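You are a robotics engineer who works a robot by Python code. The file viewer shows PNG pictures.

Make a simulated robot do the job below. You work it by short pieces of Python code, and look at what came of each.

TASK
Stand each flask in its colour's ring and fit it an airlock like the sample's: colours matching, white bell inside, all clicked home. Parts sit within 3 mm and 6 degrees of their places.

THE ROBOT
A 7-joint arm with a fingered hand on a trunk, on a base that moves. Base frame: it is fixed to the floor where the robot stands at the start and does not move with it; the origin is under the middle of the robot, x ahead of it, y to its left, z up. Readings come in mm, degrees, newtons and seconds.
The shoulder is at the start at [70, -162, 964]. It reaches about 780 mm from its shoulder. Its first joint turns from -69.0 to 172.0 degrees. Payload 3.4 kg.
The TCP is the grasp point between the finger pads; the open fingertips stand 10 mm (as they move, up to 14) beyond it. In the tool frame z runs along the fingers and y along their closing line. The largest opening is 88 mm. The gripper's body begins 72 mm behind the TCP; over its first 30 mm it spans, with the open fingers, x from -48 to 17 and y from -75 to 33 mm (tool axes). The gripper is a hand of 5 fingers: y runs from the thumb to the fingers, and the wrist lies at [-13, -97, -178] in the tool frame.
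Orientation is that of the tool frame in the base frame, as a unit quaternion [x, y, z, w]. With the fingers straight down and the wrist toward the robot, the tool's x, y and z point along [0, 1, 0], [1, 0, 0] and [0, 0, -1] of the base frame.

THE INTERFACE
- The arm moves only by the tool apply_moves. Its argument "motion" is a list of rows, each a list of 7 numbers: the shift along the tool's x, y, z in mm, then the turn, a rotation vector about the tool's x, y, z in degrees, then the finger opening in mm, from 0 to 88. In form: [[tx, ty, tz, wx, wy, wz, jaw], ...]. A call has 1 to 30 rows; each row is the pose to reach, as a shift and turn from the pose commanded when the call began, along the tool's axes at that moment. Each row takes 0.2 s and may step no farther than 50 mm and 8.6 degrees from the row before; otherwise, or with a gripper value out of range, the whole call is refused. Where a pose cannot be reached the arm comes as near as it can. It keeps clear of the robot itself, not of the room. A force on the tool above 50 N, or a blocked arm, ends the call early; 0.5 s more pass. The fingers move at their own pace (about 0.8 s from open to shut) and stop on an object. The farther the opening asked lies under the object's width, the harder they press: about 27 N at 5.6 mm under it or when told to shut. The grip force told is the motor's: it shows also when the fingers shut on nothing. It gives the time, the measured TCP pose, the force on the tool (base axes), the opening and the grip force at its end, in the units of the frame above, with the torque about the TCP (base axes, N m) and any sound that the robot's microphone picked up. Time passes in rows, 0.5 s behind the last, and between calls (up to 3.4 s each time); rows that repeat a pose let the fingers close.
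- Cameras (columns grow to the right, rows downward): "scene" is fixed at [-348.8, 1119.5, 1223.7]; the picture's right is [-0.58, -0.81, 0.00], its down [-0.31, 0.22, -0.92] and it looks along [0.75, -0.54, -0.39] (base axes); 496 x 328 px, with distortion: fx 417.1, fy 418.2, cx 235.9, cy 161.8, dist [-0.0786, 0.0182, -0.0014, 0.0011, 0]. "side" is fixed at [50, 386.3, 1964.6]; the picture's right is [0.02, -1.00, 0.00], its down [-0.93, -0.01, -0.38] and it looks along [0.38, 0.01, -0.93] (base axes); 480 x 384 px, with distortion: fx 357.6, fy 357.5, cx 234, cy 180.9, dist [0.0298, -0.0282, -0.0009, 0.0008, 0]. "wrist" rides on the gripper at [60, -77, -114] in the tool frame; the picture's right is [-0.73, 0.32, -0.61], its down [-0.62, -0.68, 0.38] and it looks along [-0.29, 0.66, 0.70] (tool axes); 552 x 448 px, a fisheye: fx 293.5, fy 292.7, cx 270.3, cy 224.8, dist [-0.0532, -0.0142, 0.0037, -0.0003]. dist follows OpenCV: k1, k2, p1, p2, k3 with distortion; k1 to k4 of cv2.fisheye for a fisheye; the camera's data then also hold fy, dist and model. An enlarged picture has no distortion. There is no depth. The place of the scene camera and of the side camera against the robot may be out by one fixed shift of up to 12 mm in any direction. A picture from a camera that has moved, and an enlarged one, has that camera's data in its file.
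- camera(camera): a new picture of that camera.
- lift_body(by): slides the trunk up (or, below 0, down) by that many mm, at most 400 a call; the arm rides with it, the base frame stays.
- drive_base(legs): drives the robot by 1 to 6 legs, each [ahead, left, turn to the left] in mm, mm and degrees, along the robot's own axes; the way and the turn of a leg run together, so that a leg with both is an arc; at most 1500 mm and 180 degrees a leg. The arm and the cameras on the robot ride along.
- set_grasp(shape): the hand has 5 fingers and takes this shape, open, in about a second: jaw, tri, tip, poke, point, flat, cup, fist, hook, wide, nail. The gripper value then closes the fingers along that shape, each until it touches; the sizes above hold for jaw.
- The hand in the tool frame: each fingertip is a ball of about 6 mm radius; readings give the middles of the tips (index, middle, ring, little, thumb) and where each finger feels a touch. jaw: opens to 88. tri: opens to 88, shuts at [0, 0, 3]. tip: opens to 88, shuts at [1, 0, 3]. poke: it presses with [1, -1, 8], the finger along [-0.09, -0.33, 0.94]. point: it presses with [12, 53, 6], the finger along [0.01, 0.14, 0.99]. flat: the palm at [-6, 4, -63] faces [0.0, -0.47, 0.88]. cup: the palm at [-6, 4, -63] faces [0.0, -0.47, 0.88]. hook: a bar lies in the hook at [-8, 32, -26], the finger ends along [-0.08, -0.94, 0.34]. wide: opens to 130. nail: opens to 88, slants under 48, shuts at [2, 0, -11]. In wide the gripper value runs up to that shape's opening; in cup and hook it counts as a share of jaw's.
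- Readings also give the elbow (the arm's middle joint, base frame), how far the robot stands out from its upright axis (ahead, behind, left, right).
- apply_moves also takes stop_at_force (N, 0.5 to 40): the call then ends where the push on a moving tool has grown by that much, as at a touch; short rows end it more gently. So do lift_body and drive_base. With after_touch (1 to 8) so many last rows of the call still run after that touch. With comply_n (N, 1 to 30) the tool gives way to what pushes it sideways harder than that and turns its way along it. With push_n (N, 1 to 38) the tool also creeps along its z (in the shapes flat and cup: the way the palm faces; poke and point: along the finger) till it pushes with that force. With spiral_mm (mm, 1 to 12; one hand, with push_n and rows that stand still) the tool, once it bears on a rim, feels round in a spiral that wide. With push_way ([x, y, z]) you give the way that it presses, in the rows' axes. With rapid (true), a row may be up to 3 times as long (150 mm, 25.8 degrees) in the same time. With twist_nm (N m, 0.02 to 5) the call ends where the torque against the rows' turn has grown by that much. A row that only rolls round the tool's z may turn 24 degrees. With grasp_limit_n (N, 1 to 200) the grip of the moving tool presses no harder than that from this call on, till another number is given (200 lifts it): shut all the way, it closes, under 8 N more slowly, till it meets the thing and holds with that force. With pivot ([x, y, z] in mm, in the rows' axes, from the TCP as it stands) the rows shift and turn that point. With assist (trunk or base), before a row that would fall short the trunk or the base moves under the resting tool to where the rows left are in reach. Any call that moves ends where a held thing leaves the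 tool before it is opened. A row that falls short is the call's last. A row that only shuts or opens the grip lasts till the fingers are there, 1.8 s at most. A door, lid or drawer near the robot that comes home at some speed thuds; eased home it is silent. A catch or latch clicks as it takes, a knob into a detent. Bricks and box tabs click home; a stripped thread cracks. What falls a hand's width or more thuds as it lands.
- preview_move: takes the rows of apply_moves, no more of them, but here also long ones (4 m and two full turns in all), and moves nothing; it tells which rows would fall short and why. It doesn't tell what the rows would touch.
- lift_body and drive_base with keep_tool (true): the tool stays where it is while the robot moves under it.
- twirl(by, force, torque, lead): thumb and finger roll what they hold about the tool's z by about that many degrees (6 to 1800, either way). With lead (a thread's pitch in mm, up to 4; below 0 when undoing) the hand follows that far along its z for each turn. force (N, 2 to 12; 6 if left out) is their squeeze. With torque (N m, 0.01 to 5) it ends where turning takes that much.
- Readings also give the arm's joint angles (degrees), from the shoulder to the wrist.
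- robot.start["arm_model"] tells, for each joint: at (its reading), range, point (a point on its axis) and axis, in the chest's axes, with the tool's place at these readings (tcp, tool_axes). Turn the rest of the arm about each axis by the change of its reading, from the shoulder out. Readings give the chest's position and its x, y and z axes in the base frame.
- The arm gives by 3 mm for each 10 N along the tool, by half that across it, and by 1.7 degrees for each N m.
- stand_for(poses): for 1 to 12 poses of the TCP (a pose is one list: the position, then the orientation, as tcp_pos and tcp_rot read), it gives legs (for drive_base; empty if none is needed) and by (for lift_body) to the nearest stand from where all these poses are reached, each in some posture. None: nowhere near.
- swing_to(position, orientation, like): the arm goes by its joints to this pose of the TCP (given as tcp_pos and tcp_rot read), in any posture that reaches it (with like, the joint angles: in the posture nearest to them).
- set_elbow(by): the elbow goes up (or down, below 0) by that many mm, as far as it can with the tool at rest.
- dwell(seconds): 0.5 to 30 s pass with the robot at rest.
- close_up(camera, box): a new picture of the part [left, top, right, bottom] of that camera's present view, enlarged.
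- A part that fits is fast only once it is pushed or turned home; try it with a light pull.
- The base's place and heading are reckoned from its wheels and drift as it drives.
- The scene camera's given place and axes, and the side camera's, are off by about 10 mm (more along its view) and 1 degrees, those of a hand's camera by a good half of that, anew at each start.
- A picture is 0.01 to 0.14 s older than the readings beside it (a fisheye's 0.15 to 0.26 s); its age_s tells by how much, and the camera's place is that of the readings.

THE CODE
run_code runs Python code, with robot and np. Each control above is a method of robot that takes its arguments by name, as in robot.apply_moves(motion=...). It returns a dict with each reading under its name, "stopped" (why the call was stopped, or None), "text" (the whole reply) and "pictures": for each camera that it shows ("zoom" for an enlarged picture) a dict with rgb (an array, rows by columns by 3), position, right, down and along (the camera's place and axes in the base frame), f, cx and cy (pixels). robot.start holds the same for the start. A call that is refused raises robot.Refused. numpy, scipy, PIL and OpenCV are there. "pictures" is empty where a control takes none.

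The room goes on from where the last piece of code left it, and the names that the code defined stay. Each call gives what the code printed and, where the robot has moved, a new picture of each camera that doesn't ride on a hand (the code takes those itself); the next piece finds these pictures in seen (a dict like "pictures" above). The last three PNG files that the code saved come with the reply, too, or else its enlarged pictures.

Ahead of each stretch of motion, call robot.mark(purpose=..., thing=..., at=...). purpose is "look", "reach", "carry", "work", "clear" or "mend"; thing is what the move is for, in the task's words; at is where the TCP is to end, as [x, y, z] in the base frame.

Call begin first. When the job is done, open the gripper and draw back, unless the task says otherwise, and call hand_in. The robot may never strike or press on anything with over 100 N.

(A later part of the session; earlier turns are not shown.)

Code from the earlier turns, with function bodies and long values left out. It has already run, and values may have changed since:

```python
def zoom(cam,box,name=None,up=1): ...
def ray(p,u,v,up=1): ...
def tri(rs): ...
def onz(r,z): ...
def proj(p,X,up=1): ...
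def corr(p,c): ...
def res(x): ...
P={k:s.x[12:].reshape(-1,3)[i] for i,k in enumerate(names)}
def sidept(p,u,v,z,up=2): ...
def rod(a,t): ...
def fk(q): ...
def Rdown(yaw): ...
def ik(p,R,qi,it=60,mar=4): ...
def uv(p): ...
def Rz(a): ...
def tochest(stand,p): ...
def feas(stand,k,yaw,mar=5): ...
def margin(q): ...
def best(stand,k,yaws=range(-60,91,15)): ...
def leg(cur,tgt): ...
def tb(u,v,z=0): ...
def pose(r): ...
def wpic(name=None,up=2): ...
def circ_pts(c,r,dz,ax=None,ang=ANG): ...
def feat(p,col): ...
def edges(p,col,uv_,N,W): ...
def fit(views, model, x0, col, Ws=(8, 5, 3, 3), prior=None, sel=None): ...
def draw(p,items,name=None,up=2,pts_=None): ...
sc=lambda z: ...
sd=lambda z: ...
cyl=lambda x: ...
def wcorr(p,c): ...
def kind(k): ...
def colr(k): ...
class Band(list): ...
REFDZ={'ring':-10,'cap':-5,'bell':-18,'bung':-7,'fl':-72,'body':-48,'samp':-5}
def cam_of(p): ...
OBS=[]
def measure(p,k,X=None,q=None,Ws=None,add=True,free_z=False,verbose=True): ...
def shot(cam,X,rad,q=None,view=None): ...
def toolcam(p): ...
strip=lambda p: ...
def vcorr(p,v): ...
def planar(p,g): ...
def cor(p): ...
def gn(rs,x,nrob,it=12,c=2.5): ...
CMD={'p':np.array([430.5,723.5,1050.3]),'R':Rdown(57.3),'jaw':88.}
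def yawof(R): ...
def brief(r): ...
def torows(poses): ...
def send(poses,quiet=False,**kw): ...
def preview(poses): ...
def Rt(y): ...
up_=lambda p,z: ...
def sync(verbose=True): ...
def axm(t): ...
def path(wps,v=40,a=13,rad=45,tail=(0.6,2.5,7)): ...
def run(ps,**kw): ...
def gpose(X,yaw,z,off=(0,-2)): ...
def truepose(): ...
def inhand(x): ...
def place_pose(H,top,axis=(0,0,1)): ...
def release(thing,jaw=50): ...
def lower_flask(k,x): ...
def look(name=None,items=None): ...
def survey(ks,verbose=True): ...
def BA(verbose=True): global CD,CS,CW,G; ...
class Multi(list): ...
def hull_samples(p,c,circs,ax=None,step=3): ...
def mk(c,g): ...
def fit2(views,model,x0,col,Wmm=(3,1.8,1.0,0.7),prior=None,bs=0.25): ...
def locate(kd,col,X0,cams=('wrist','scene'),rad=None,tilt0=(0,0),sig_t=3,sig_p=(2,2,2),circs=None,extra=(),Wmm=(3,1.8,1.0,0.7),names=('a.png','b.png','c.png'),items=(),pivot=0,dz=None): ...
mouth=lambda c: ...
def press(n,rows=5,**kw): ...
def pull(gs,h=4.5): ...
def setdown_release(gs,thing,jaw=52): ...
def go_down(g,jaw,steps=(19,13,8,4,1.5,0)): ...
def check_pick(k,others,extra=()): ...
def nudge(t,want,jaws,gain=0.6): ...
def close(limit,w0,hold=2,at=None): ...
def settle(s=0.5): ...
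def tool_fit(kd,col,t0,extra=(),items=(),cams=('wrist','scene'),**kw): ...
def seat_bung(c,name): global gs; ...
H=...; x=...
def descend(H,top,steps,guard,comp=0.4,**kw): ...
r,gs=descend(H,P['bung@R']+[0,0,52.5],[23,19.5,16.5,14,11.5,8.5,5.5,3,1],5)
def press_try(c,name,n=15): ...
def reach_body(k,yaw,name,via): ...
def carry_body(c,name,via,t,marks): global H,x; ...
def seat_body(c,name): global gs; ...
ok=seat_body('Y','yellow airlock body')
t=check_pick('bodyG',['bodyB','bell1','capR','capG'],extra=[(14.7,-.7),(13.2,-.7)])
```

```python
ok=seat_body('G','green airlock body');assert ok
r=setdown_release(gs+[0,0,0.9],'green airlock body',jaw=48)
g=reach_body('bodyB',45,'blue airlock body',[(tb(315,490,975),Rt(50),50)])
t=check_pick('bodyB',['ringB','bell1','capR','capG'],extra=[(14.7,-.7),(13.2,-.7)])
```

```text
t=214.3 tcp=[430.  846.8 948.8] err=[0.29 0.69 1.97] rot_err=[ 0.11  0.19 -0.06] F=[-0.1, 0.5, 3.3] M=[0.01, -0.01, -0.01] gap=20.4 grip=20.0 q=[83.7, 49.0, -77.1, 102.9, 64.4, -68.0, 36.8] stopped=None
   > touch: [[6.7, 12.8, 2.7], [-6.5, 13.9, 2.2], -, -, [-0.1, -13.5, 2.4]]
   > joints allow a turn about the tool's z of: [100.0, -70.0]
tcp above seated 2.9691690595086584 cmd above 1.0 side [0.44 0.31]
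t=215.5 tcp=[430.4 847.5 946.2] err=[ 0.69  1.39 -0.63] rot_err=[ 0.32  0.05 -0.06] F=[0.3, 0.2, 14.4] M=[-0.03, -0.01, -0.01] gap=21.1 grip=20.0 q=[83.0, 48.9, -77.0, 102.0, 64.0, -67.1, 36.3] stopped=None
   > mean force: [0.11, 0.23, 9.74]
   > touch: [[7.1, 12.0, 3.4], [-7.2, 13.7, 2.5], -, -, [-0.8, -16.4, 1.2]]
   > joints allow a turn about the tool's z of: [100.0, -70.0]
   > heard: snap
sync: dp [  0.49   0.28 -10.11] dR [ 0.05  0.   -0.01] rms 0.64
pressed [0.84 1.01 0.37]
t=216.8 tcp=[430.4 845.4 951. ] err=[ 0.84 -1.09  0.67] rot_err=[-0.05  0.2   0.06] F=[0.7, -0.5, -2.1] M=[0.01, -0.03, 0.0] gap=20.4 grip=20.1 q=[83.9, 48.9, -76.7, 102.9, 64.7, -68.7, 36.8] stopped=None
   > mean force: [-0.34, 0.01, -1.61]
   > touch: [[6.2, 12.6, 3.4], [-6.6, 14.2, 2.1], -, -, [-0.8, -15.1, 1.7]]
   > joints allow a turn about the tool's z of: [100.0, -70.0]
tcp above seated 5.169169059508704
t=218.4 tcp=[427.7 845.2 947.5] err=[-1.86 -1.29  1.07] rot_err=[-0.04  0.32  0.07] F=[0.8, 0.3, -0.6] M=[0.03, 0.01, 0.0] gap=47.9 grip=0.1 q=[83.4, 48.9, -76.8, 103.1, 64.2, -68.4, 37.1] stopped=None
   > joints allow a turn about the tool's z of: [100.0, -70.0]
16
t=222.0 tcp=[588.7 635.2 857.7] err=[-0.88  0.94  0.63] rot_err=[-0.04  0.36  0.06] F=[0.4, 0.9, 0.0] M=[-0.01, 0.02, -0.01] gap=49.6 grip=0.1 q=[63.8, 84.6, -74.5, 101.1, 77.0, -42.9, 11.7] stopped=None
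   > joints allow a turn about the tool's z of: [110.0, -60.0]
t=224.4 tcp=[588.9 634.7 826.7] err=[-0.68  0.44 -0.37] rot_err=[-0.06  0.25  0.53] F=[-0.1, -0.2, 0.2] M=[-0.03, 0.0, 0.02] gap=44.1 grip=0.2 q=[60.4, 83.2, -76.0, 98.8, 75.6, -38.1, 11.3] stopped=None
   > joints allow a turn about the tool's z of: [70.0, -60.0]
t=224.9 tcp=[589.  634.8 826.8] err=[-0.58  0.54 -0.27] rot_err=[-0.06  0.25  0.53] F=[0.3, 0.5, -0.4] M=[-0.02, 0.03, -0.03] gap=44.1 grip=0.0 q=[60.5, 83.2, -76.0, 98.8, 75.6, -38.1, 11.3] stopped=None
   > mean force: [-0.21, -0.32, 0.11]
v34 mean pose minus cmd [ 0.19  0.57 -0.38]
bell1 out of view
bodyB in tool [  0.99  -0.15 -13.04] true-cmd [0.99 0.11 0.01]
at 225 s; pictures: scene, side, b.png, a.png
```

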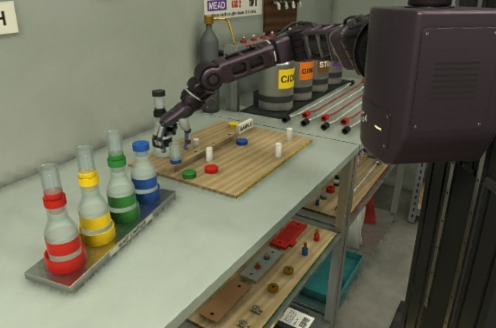

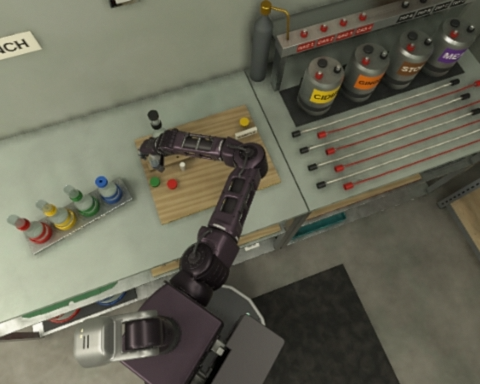

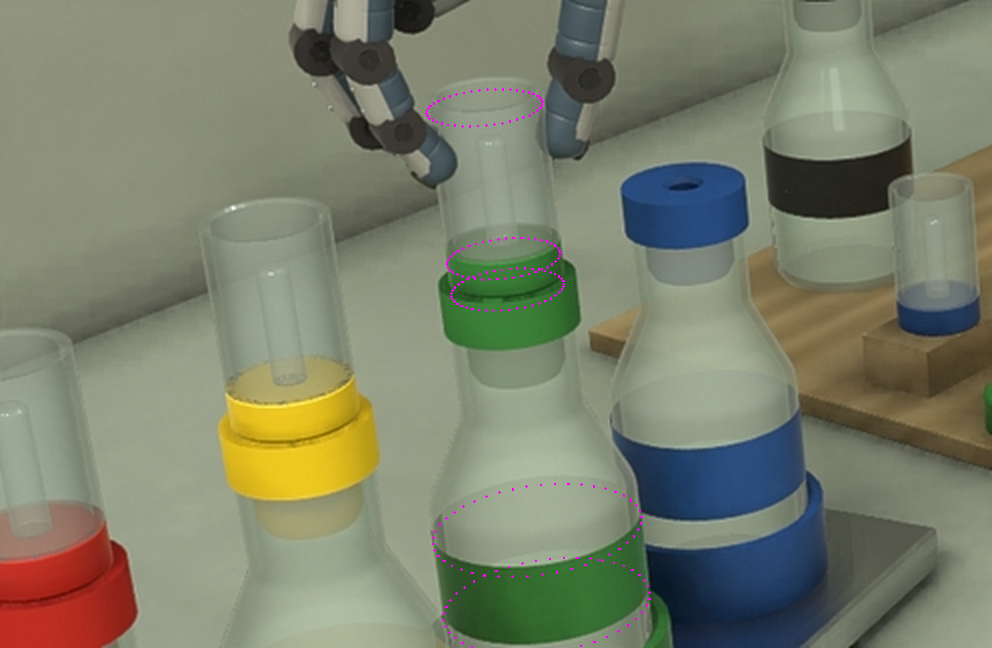

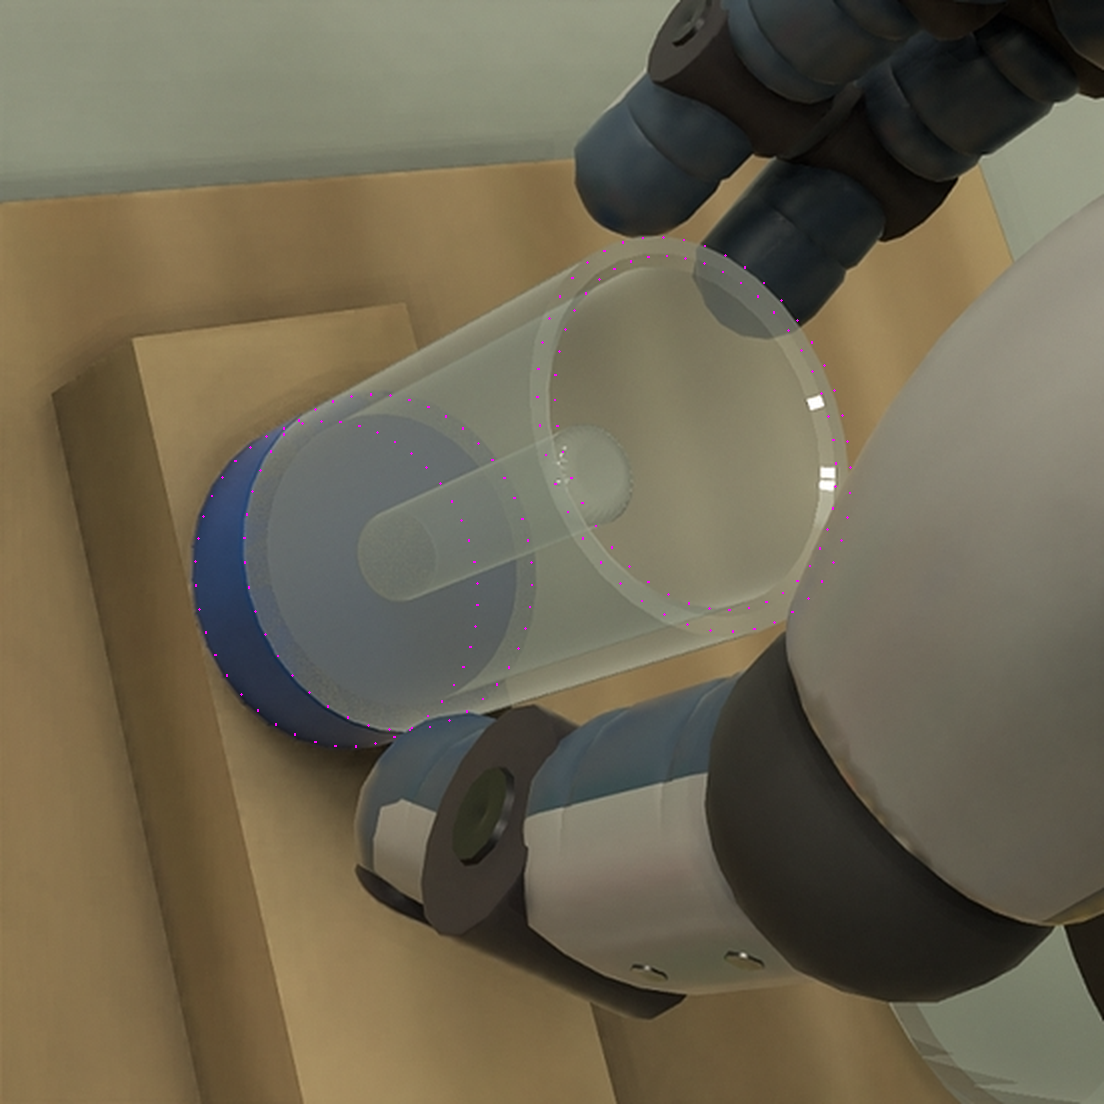

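```python
carry_body('B','blue airlock body',[],t,['ringG','ringB','bung@B','capG'])
```

```text
t=226.6 tcp=[589.8 635.  827.3] err=[0.85 0.45 0.23] rot_err=[-0.06  0.25  0.53] F=[-0.1, -0.4, -0.2] M=[0.01, -0.03, 0.01] gap=19.6 grip=19.9 q=[60.5, 83.1, -75.9, 99.0, 75.4, -38.2, 11.5] stopped=None
   > mean force: [0.03, -0.68, 0.19]
   > touch: [[5.8, 13.8, 2.6], [-4.4, 13.6, 4.7], -, -, [0.3, -14.5, 1.8]]
   > joints allow a turn about the tool's z of: [70.0, -60.0]
[[7.9, 16.6, 3.7], [-7.3, 16.4, 3.3], [-20.2, -5.9, -51.5], [-29.4, -6.4, -56.0], [-0.2, -17.8, 1.5]]
16
t=230.2 tcp=[477.4 774.6 972. ] err=[0.49 0.01 1.5 ] rot_err=[-0.09  0.24  0.05] F=[0.8, 0.1, 0.8] M=[-0.02, 0.01, 0.0] gap=19.0 grip=19.9 q=[83.5, 62.2, -71.7, 107.5, 72.9, -69.7, 27.0] stopped=None
   > touch: [[6.4, 13.9, 3.1], [-5.0, 14.1, 4.3], -, -, [-0.1, -14.4, 1.6]]
   > joints allow a turn about the tool's z of: [100.0, -60.0]
t=230.7 tcp=[477.5 774.5 972. ] err=[ 0.59 -0.09  1.5 ] rot_err=[-0.2   0.26 -0.18] F=[0.9, -0.6, 0.2] M=[-0.01, 0.0, 0.0] gap=19.0 grip=20.1 q=[83.5, 62.2, -71.7, 107.5, 72.9, -69.7, 27.0] stopped=None
   > mean force: [0.12, -0.17, -0.01]
   > touch: [[6.9, 13.5, 2.9], [-4.6, 13.5, 5.0], -, -, [-0.4, -14.0, 1.4]]
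v35 mean pose minus cmd [0.31 0.93 1.36]
capG out of view
bodyB top=[477.26 776.93 984.21] tilt=[-1.04  1.77] [wrist 76/85 bias 0.04] [scene 75/101 bias 0.13]
in hand [ -0.1    1.39 -12.46] [-1.22  1.27] true-cmd [-0.15  0.99  1.25]
stem tip minus hole [-1.84  0.85 11.58]
at 231 s; pictures: scene, side, a.png, b.png
```

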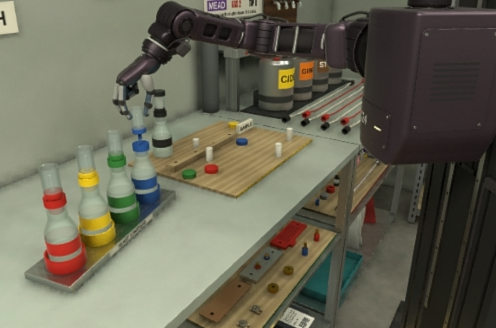

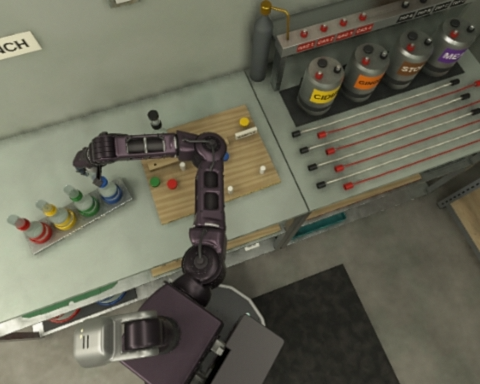

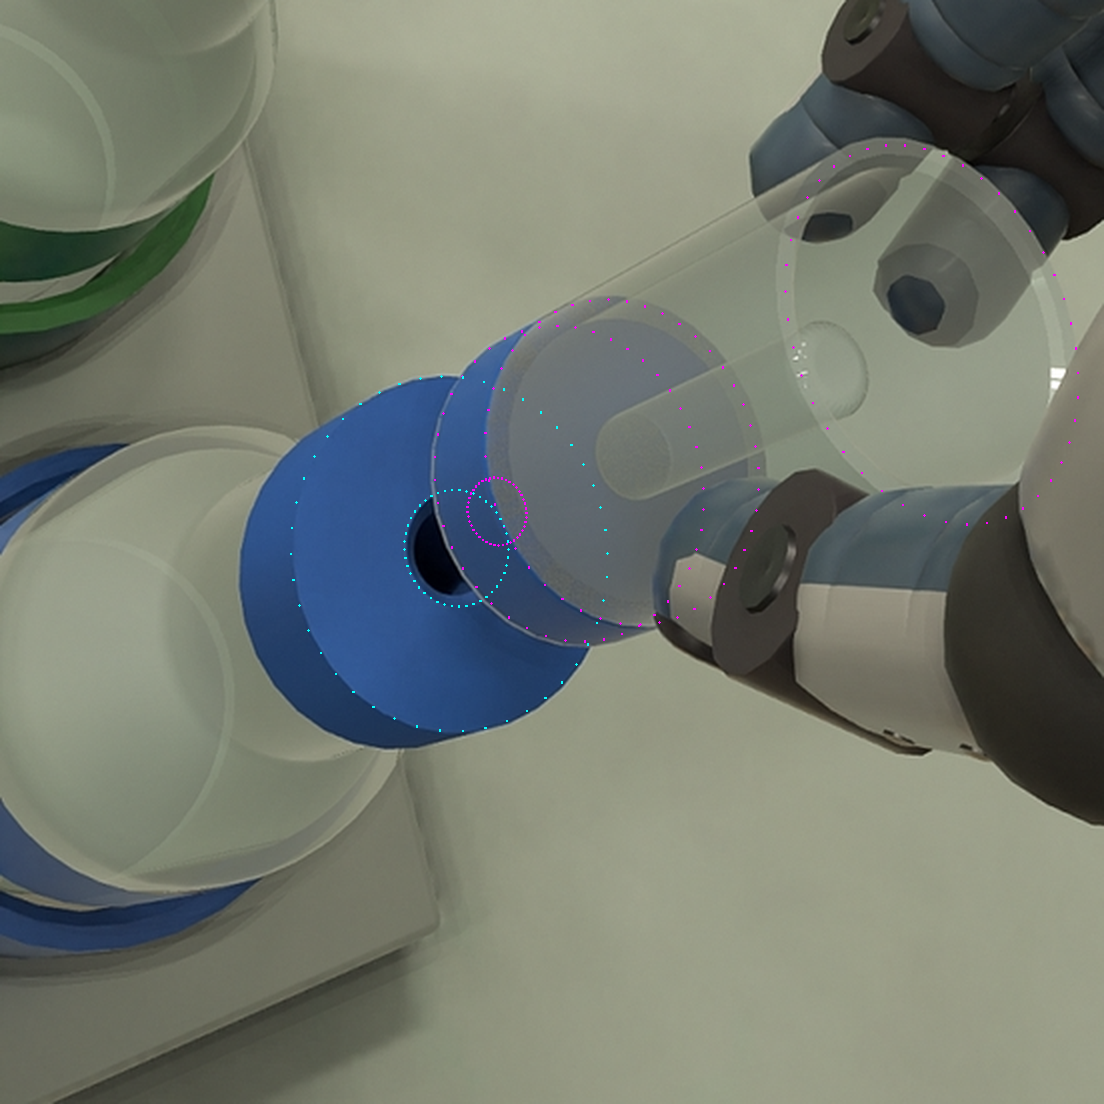

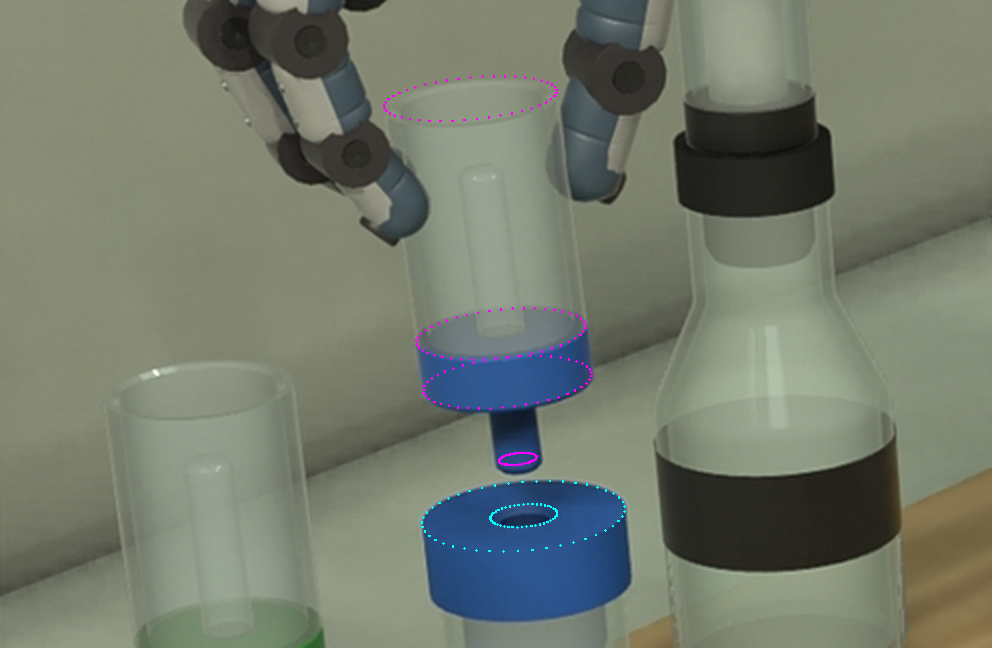

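```python
a=H[1].copy();a[:2]*=0.75;a/=np.linalg.norm(a);H=(H[0]+[0.3,-0.3,0],a)
ok=seat_body('B','blue airlock body');print(ok)
z=shot('scene',P['samp']+[0,0,-35],40);draw(cor(z),[],'a.png',up=2)
print(P['samp'],[ (k,P[k]) for k in P if k.startswith('bell')])
```

```text
t=233.1 tcp=[476.3 774.4 949. ] err=[-0.97  0.88  2.3 ] rot_err=[0.11 0.21 0.17] F=[-0.4, -0.4, 0.2] M=[0.01, -0.04, 0.02] gap=18.6 grip=19.8 q=[80.0, 63.4, -72.4, 109.5, 68.9, -66.0, 28.2] stopped=None
   > touch: [[7.2, 13.1, 2.7], [-4.6, 12.8, 4.4], -, -, [1.2, -14.2, 3.4]]
   > joints allow a turn about the tool's z of: [100.0, -70.0]
tcp above seated 3.304058563338117 cmd above 1.0 side [-0.9   0.49]
t=234.3 tcp=[476.9 774.6 946.5] err=[-0.37  1.08 -0.2 ] rot_err=[ 0.54 -0.07  0.05] F=[-0.2, -0.5, 14.0] M=[-0.02, -0.05, 0.03] gap=19.0 grip=20.1 q=[79.0, 63.3, -72.3, 108.7, 68.3, -64.7, 27.7] stopped=None
   > mean force: [1.63, 0.28, 9.97]
   > touch: [[7.1, 12.9, 3.3], [-5.8, 13.1, 3.2], -, -, [-0.4, -15.4, 2.2]]
   > joints allow a turn about the tool's z of: [110.0, -70.0]
   > heard: snap
sync: dp [-0.51 -0.14 -9.75] dR [-0.06 -0.04 -0.01] rms 0.84
pressed [-0.3   0.69  0.8 ]
t=235.9 tcp=[477.2 775.8 949.9] err=[-0.    1.89 -0.3 ] rot_err=[0.07 0.39 0.06] F=[-0.5, 0.7, -1.5] M=[0.0, 0.05, -0.02] gap=18.2 grip=20.3 q=[80.0, 63.0, -72.0, 109.2, 69.0, -66.4, 28.1] stopped=None
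   > mean force: [0.08, -0.13, -1.45]
   > touch: [[5.9, 12.5, 3.2], [-6.0, 14.0, 3.4], -, -, [1.2, -15.1, 3.1]]
   > joints allow a turn about the tool's z of: [100.0, -70.0]
tcp above seated 4.204058563338094
True
[694.48 618.71 953.82] [('bell1', array([582.13, 534.39, 805.79])), ('bell3', array([492.05, 363.33, 805.84])), ('bell4', array([569.79, 247.47, 805.87])), ('bell2', array([662.89, 527.18, 805.81]))]
at 236 s; pictures: scene, side, b.png, a.png
```

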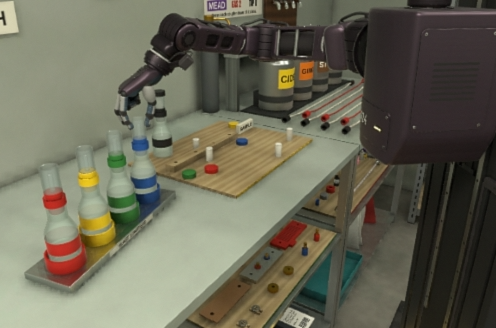

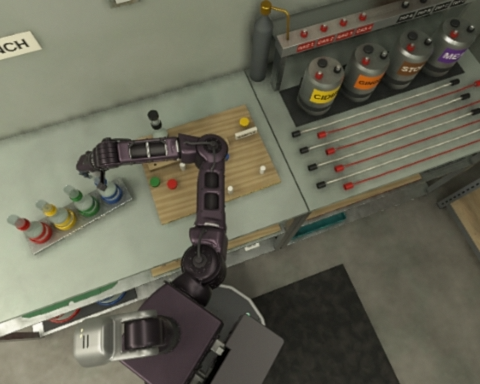

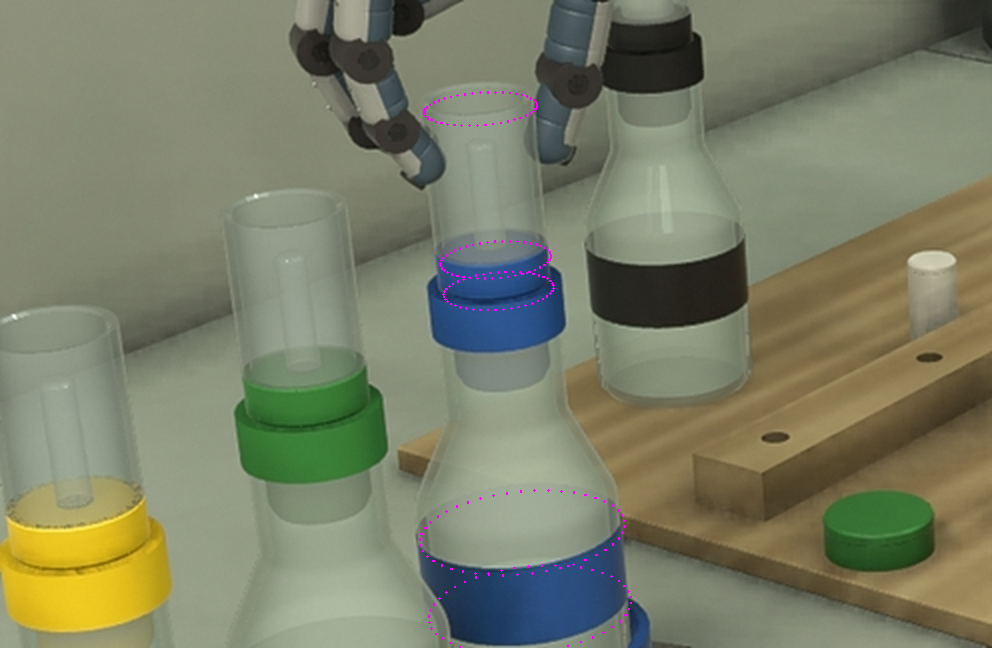

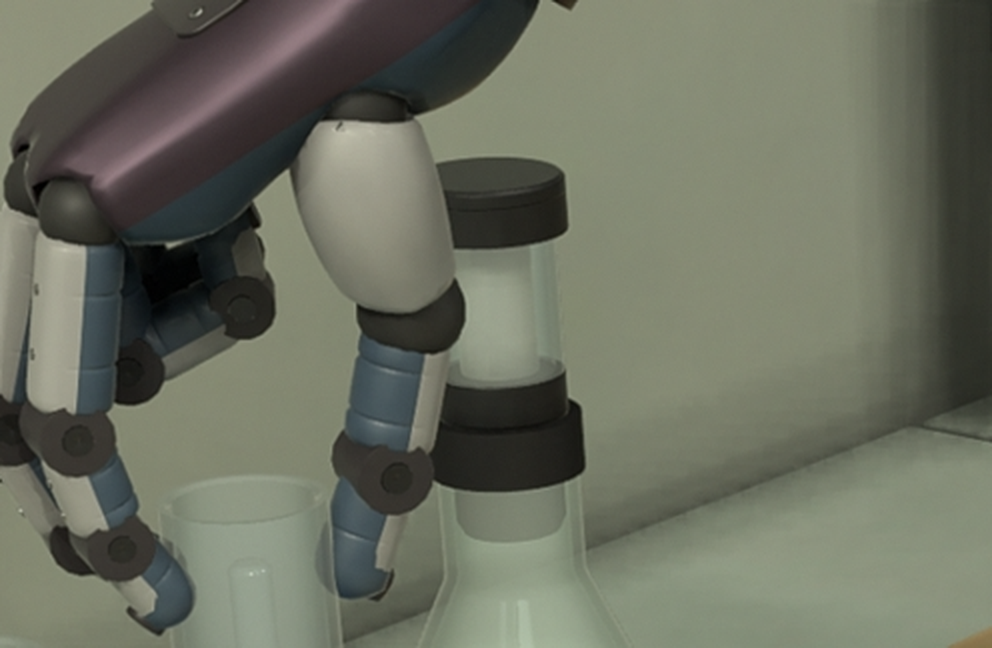

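```python
r=setdown_release(gs+[0,0,0.9],'blue airlock body',jaw=48)
def reach_bell(k,yaw,via,zup=997):
    g,Rg=gpose(P[k],yaw,P[k][2]-3.2,off=(0,0))
    robot.mark(purpose='reach',thing='white bell',at=g.tolist())
    ps=path([(up_(CMD['p'],zup),None,max(CMD['jaw'],40))]+via+[(up_(g,890),Rg,40),(g+[0,0,24],None,40)],v=42,a=13,rad=[min(22,zup-CMD['p'][2]-8)]+[100]*len(via)+[55]);print(len(ps))
    r=run(ps)
    assert np.linalg.norm((pose(r)[0]-CMD['p'])[:2])<7
    r=go_down(g,32,steps=(19,13,8,4,2,0.7,0));r=settle();return g
g=reach_bell('bell1',35,[(tb(290,440,975),Rt(48),40)])
def survey_rack(kd,dz,cams=('scene','side')):
    for c in 'RYGB':
        k=kd+'@'+c;P[k]=P['bung@'+c]+[0,0,dz]
        for cam in cams:
            z=shot(cam,P[k]+[0,0,REFDZ[kd]],35);measure(z,k,Ws=(8,5,4,3))
# the flasks have been lifted and set down since: keep the old bung sightings under other names
def retire(k,tag):
    for o in OBS:
        if o['k']==k: o['k']=k.replace('@','@'+tag)
    P[k.replace('@','@'+tag)]=P[k].copy()
for c in 'RYGB': retire('bung@'+c,'a')
for c in 'RYGB':
    k='bung@'+c
    for cam in('scene','side'):
        z=shot(cam,P[k]+[0,0,-8],35);measure(z,k,Ws=(6,5,4,3))
t=check_pick('bell1',['capR','capG','bell2'])
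for c in 'RYGB': print(c,P['bung@'+c],P['bung@'+c]-P['ring'+c])
X=(P['bung@Y']+P['bung@G'])/2+[0,0,20]
for cam,n in(('scene','b.png'),('side','c.png')):
    z=shot(cam,X,150);draw(cor(z),[(P['bung@'+c]+[0,0,51.8],[(14.7,0),(17.9,-51.8)],None) for c in 'RYGB'],n)
```

```text
t=237.7 tcp=[477.9 775.1 946.6] err=[0.7  1.19 0.3 ] rot_err=[0.18 0.37 0.06] F=[-0.5, 0.0, 0.9] M=[-0.02, -0.05, -0.01] gap=49.7 grip=0.0 q=[79.5, 63.2, -72.0, 109.1, 68.8, -65.8, 27.9] stopped=None
   > joints allow a turn about the tool's z of: [100.0, -70.0]
16
t=241.2 tcp=[582.4 534.5 825.8] err=[ 0.27  0.11 -0.79] rot_err=[0.17 0.55 0.58] F=[0.1, -0.3, 0.4] M=[-0.01, -0.02, -0.01] gap=40.4 grip=0.1 q=[61.3, 99.8, -85.5, 109.6, 70.3, -29.4, 22.6] stopped=None
   > joints allow a turn about the tool's z of: [0.0, 0.0]
t=243.0 tcp=[581.8 534.7 803.1] err=[-0.33  0.31  0.51] rot_err=[0.06 0.58 0.58] F=[-0.1, 0.2, -0.1] M=[-0.01, -0.02, -0.01] gap=33.1 grip=0.1 q=[59.2, 97.9, -87.7, 108.0, 65.8, -26.0, 26.4] stopped=None
   > joints allow a turn about the tool's z of: [0.0, 0.0]
t=243.5 tcp=[581.9 534.6 803.3] err=[-0.23  0.21  0.71] rot_err=[0.1  0.33 0.33] F=[-0.8, 0.2, 0.4] M=[0.02, -0.04, 0.05] gap=33.1 grip=0.1 q=[59.3, 97.9, -87.7, 108.0, 65.8, -26.0, 26.4] stopped=None
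   > mean force: [0.09, 0.04, -0.3]
scene bung@R d=[ 2.21 -0.65 -1.38] med=0.26 inl=97/155 mm/px=0.28 
side  bung@R d=[  4.71   9.12 -14.54] med=0.58 inl=64/99 mm/px=0.50 
scene bung@Y d=[-1.25  0.2   0.21] med=0.27 inl=117/153 mm/px=0.30 
side  bung@Y d=[ 0.31  0.3  -0.31] med=0.45 inl=65/93 mm/px=0.51 
scene bung@G d=[ 0.42  0.15 -0.7 ] med=0.29 inl=64/151 mm/px=0.33 BAD
side  bung@G d=[  3.84   5.7  -11.99] med=0.12 inl=52/82 mm/px=0.52 
scene bung@B d=[ 2.65  0.34 -1.52] med=0.31 inl=63/148 mm/px=0.36 BAD
side  bung@B d=[  4.02   5.61 -11.04] med=0.11 inl=49/80 mm/px=0.53 
v36 mean pose minus cmd [-0.1  -0.06  0.97]
bell1 in tool [-1.29  0.38 -2.41] true-cmd [-1.24  0.39  0.74]
R [337.98 992.42 905.58] [ -0.19  -0.34 104.26]
Y [383.63 920.13 905.58] [ -1.1   -0.42 104.26]
G [430.44 847.38 905.63] [ -0.79  -0.71 104.28]
B [476.63 776.25 905.63] [ -1.18   0.46 104.36]
at 244 s; pictures: scene, side, a.png, b.png, c.png
```

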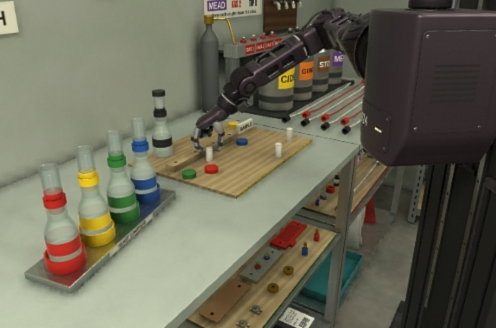

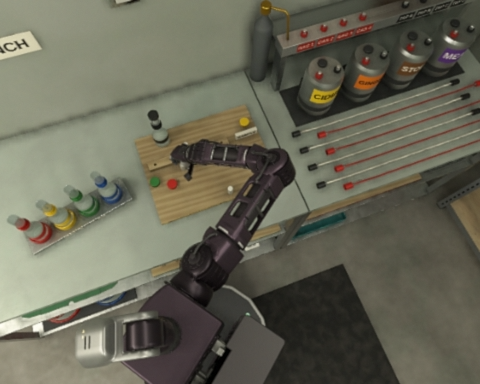

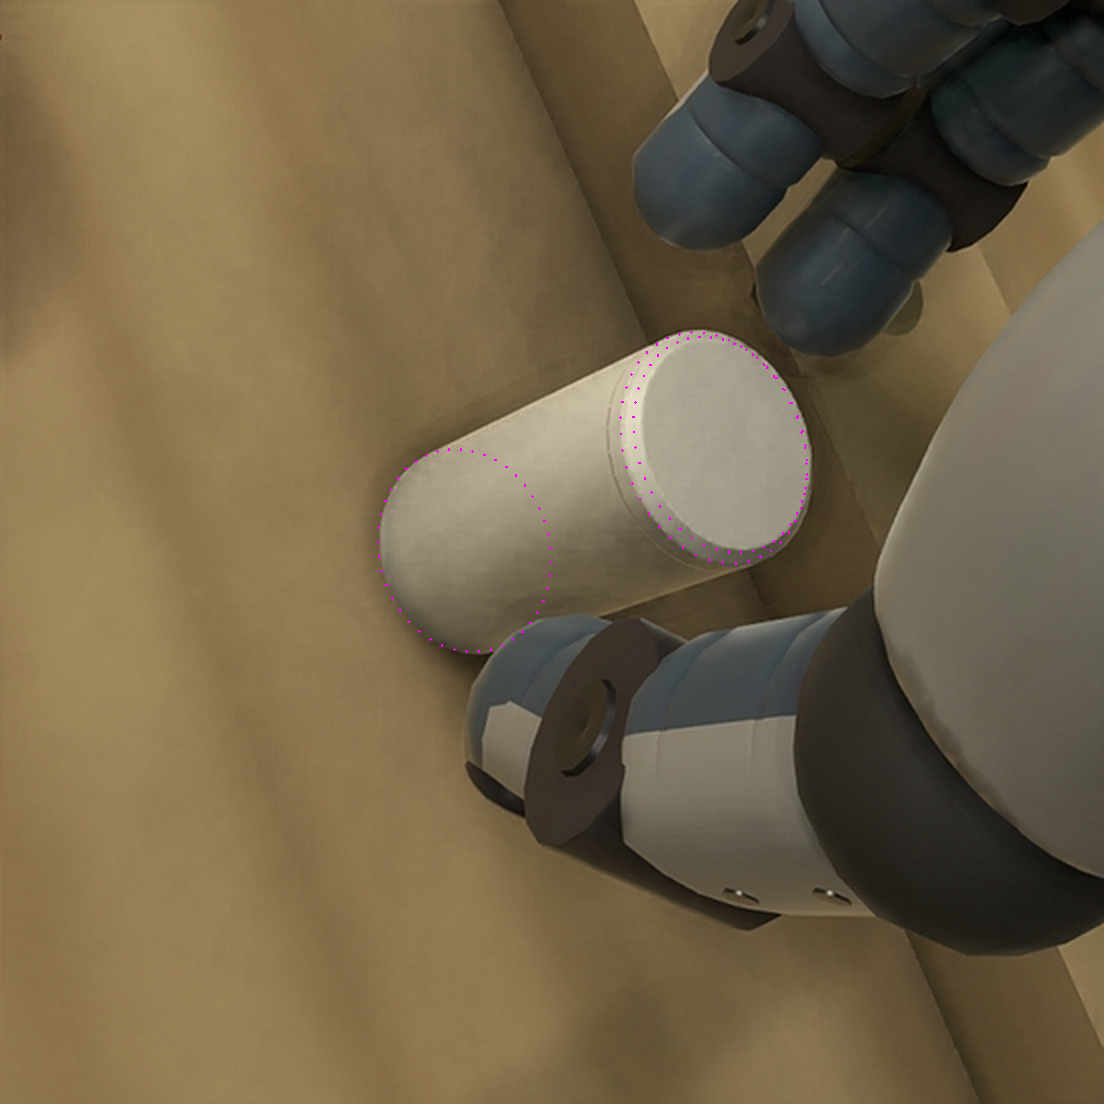

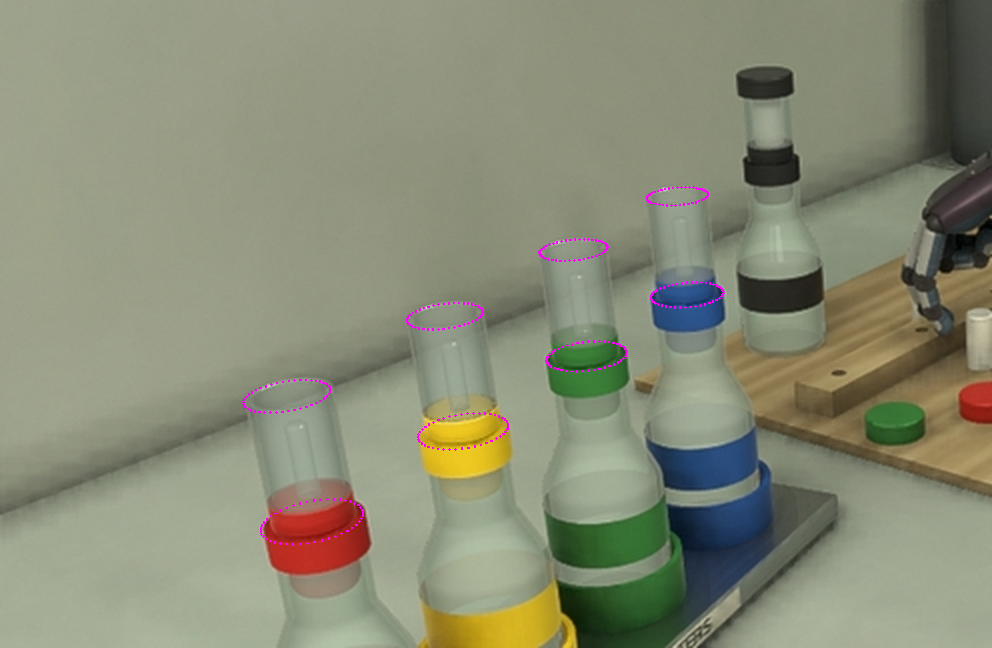

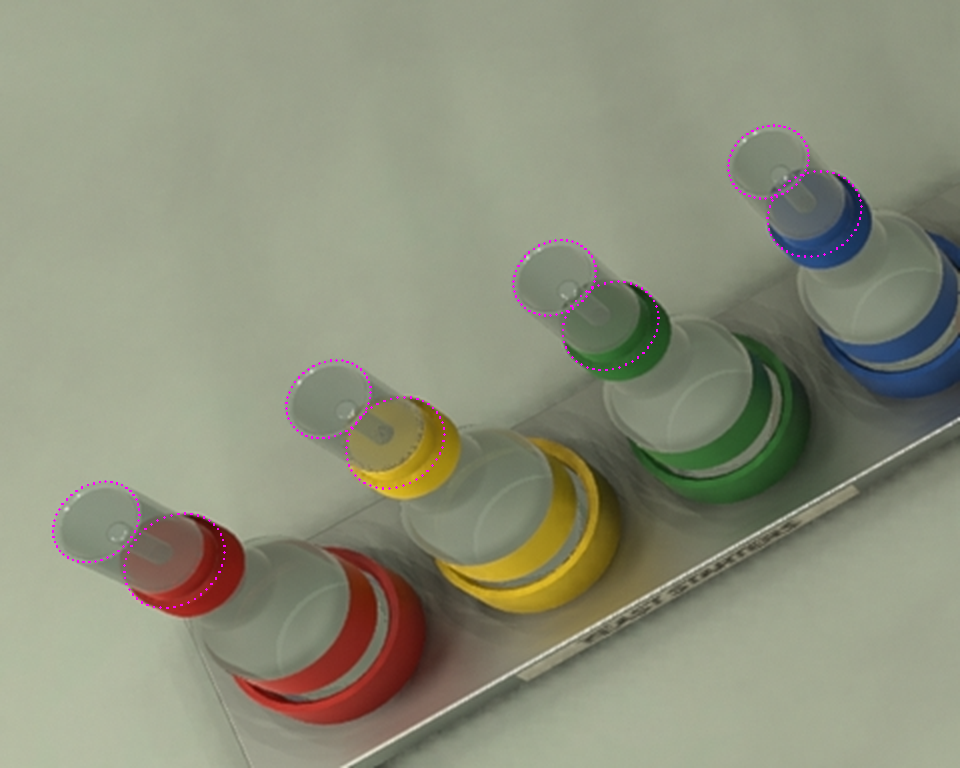

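```python
r=close(7,[],hold=2,at=CMD['p']+CMD['R']@[-1.0,0,0.4])
w=look();survey(['capR','capG','bell2'],False);BA(False)
x=locate('bell','W',P['bell1'],sig_t=5,dz=-15);H=inhand(x);print('moved',x[:3]-P['bell1'],'in hand',H[0],np.degrees(H[1][:2]))
```

```text
t=244.6 tcp=[581.3 534.4 803.4] err=[-1.66  0.57  1.21] rot_err=[-0.01  0.36  0.47] F=[0.3, -0.2, 0.4] M=[0.01, 0.03, -0.02] gap=11.5 grip=0.9 q=[59.2, 98.0, -87.7, 107.9, 66.1, -25.9, 26.1] stopped=None
   > mean force: [0.07, 0.03, -0.07]
   > touch: [[4.8, 6.8, 3.6], [-5.3, 6.3, 3.5], -, -, [0.7, -8.8, 3.1]]
   > joints allow a turn about the tool's z of: [0.0, 0.0]
[[7.5, 12.2, 3.0], [-7.0, 10.7, 4.0], [-21.6, -6.0, -47.1], [-30.7, -6.7, -51.9], [0.7, -15.0, 2.6]]
v37 mean pose minus cmd [-1.46  0.56  0.9 ]
bellW top=[582.3  535.06 805.76] tilt=[-0.82  0.49] [wrist 109/142 bias 0.01] [scene 122/163 bias 0.03]
moved [0.12 0.68 0.01] in hand [ 0.06  1.06 -2.76] [0.39 0.73]
at 245 s; pictures: scene, side, a.png, b.png
```

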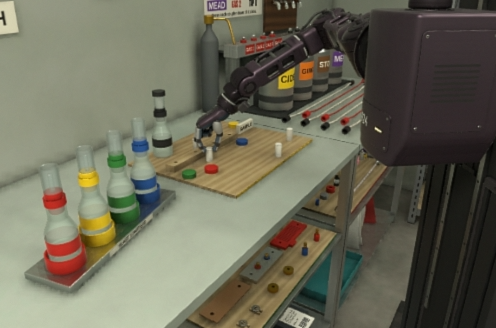

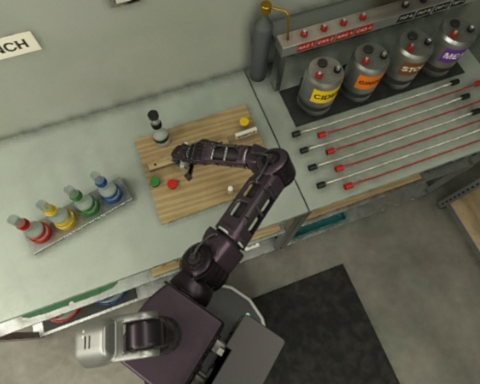

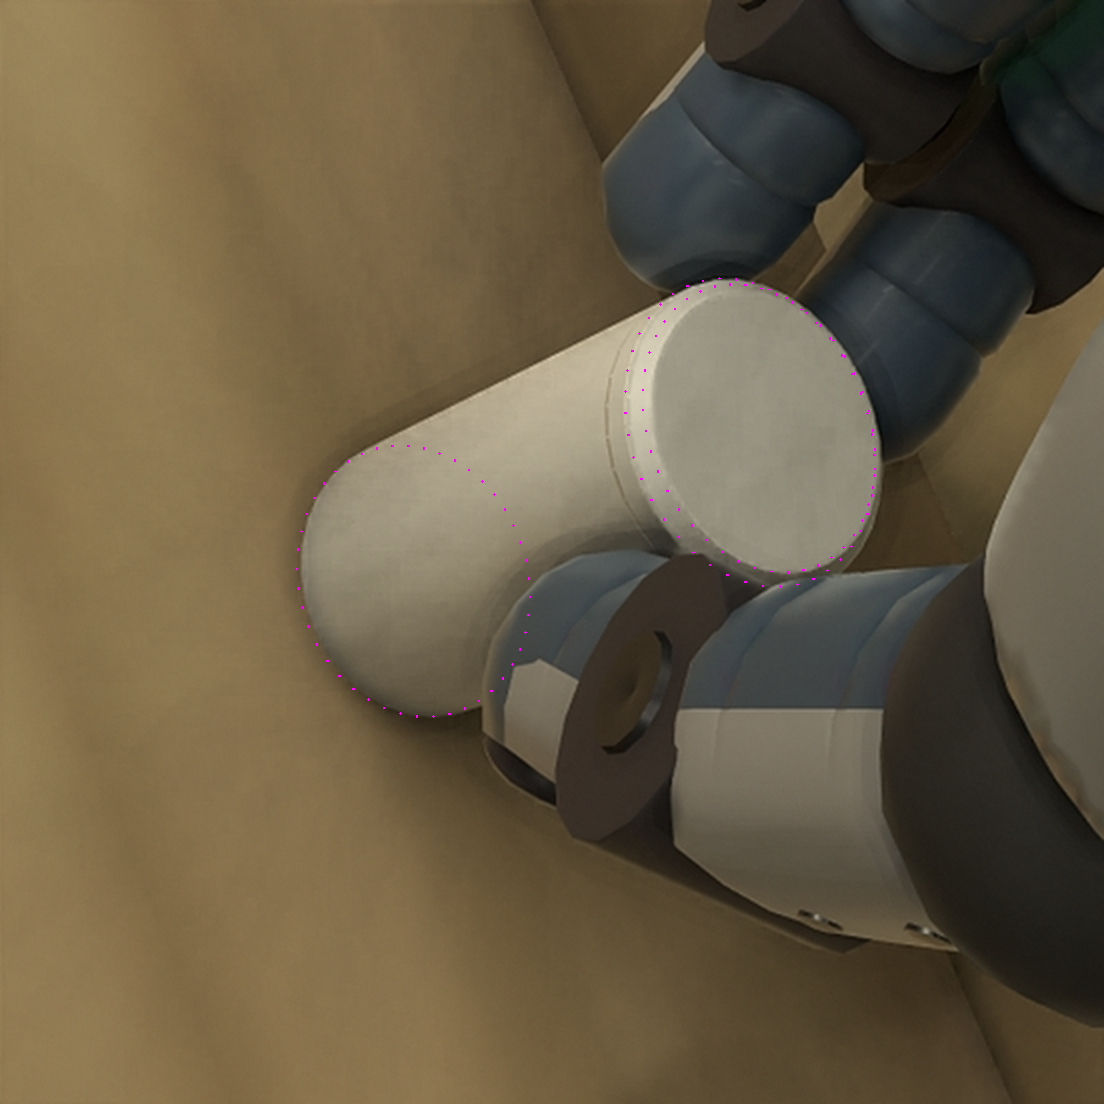

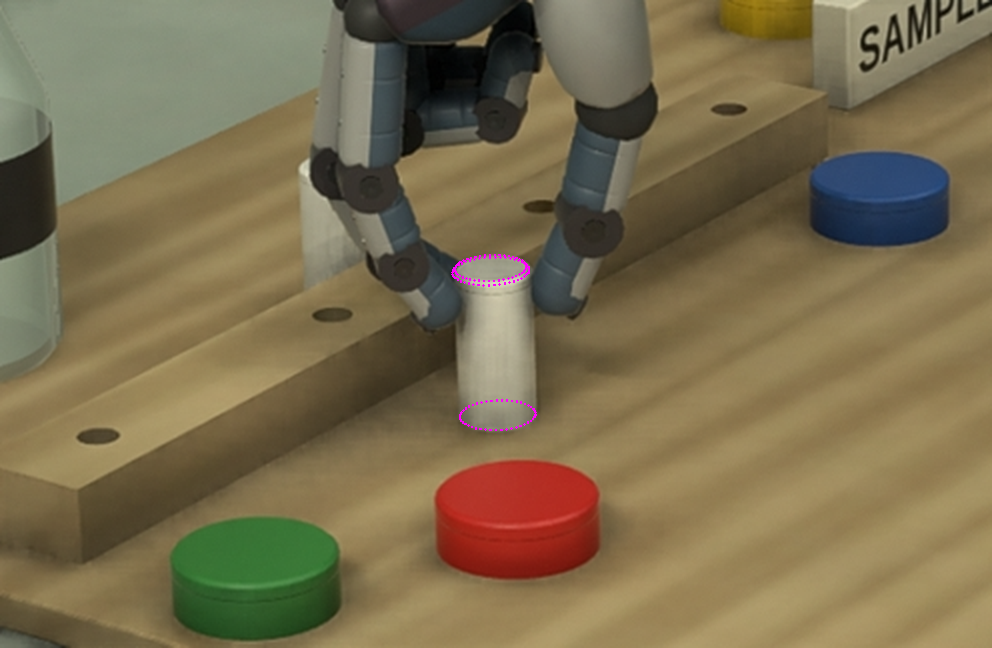

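```python
r=settle(0.6);print(r['fingertips'])
rim=lambda c:P['bung@'+c]+[0,0,51.8]
H=(np.array([0,0.5,-2.8]),np.array([0,0,-1.]))
Rg=Rt(55);g=rim('R')+[0,0,36.8+7]-Rg@H[0]
ps=path([(up_(CMD['p'],900),None,0),(tb(225,480,1000),Rt(48),0),(up_(g,1014),Rg,0),(g,None,0)],v=40,a=9,rad=[50,110,15]);print(len(ps),g)
preview(ps)
```

```text
t=245.2 tcp=[581.3 534.3 803.4] err=[-1.66  0.47  1.21] rot_err=[-0.01  0.36  0.47] F=[-0.4, -0.1, 0.2] M=[-0.02, 0.05, -0.01] gap=12.5 grip=5.7 q=[59.2, 98.0, -87.7, 107.8, 66.1, -25.9, 26.1] stopped=None
   > mean force: [0.17, 0.18, -0.09]
   > touch: [[3.9, 7.4, 2.6], [-5.1, 7.2, 3.3], -, -, [2.2, -9.4, 2.1]]
[[7.5, 12.2, 3.0], [-6.3, 11.1, 2.2], [-20.9, -6.0, -48.9], [-31.1, -7.5, -54.0], [1.0, -12.6, 2.9]]
23 [337.85 991.92 998.39]
preview 23 rows: every row is in reach
fingertips at the last pose, as now bent (base frame): [[334.0, 1005.0, 995.0], [347.0, 1000.0, 995.0], [357.0, 981.0, 1047.0], [365.0, 978.0, 1052.0], [334.0, 979.0, 996.0]]
at 245 s; pictures: scene, side
```

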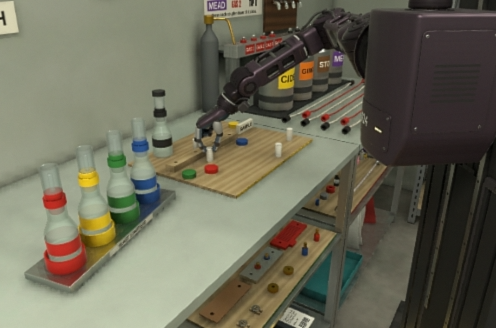

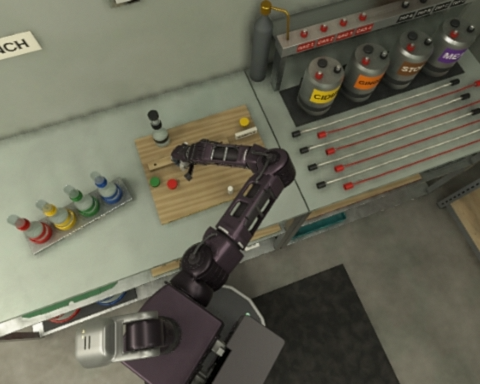

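```python
robot.mark(purpose='carry',thing='white bell',at=(g-[0,0,31]).tolist())
r=run(ps);r=settle()
def bell_look(c,marks):
    global H,x
    w=look();survey(marks,False);BA(False)
    x,H=tool_fit('bell','W',H[0],items=[(rim(c),[(14.7,0),(13.2,0),(3.8,-12.5)],None,(0,255,255))],sig_p=(1.5,1.5,1.5),pivot=-6,dz=-30,rad=42,sig_t=5)
    print('bell mouth minus rim',x[:3]+axm(x[3:5])@[0,0,-36.8]-rim(c))
bell_look('R',['ringR','ringY','bung@Y'])
```

```text
t=250.3 tcp=[338.8 992.2 999. ] err=[0.95 0.28 0.61] rot_err=[0.03 0.23 0.16] F=[0.6, 1.2, -0.7] M=[0.02, -0.01, -0.02] gap=10.6 grip=7.1 q=[96.1, 16.8, -85.8, 71.1, 69.9, -67.8, 38.6] stopped=None
   > touch: [[4.8, 7.9, 3.7], [-4.7, 5.6, 3.6], -, -, [0.9, -8.6, 2.2]]
   > joints allow a turn about the tool's z of: [70.0, -50.0]
t=250.8 tcp=[338.9 992.3 998.8] err=[1.05 0.38 0.41] rot_err=[0.03 0.23 0.16] F=[0.3, 0.2, 0.3] M=[0.03, -0.01, 0.0] gap=10.7 grip=7.1 q=[96.1, 16.8, -85.8, 71.1, 69.9, -67.8, 38.6] stopped=None
   > mean force: [0.14, -0.02, 0.01]
   > touch: [[4.5, 8.2, 3.0], [-4.4, 6.2, 2.7], -, -, [1.2, -8.8, 1.9]]
v38 mean pose minus cmd [ 0.69  1.01 -0.04]
bellW top=[ 336.89  994.51 1001.  ] tilt=[-1.48  0.52] [wrist 97/144 bias -0.00] [scene 129/175 bias 0.09]
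in hand [ 1.16  0.86 -3.27] [0.19 1.52] true-cmd [-0.07  1.47 -0.66]
bell mouth minus rim [-1.55  1.21  6.79]
at 251 s; pictures: scene, side, a.png, b.png
```

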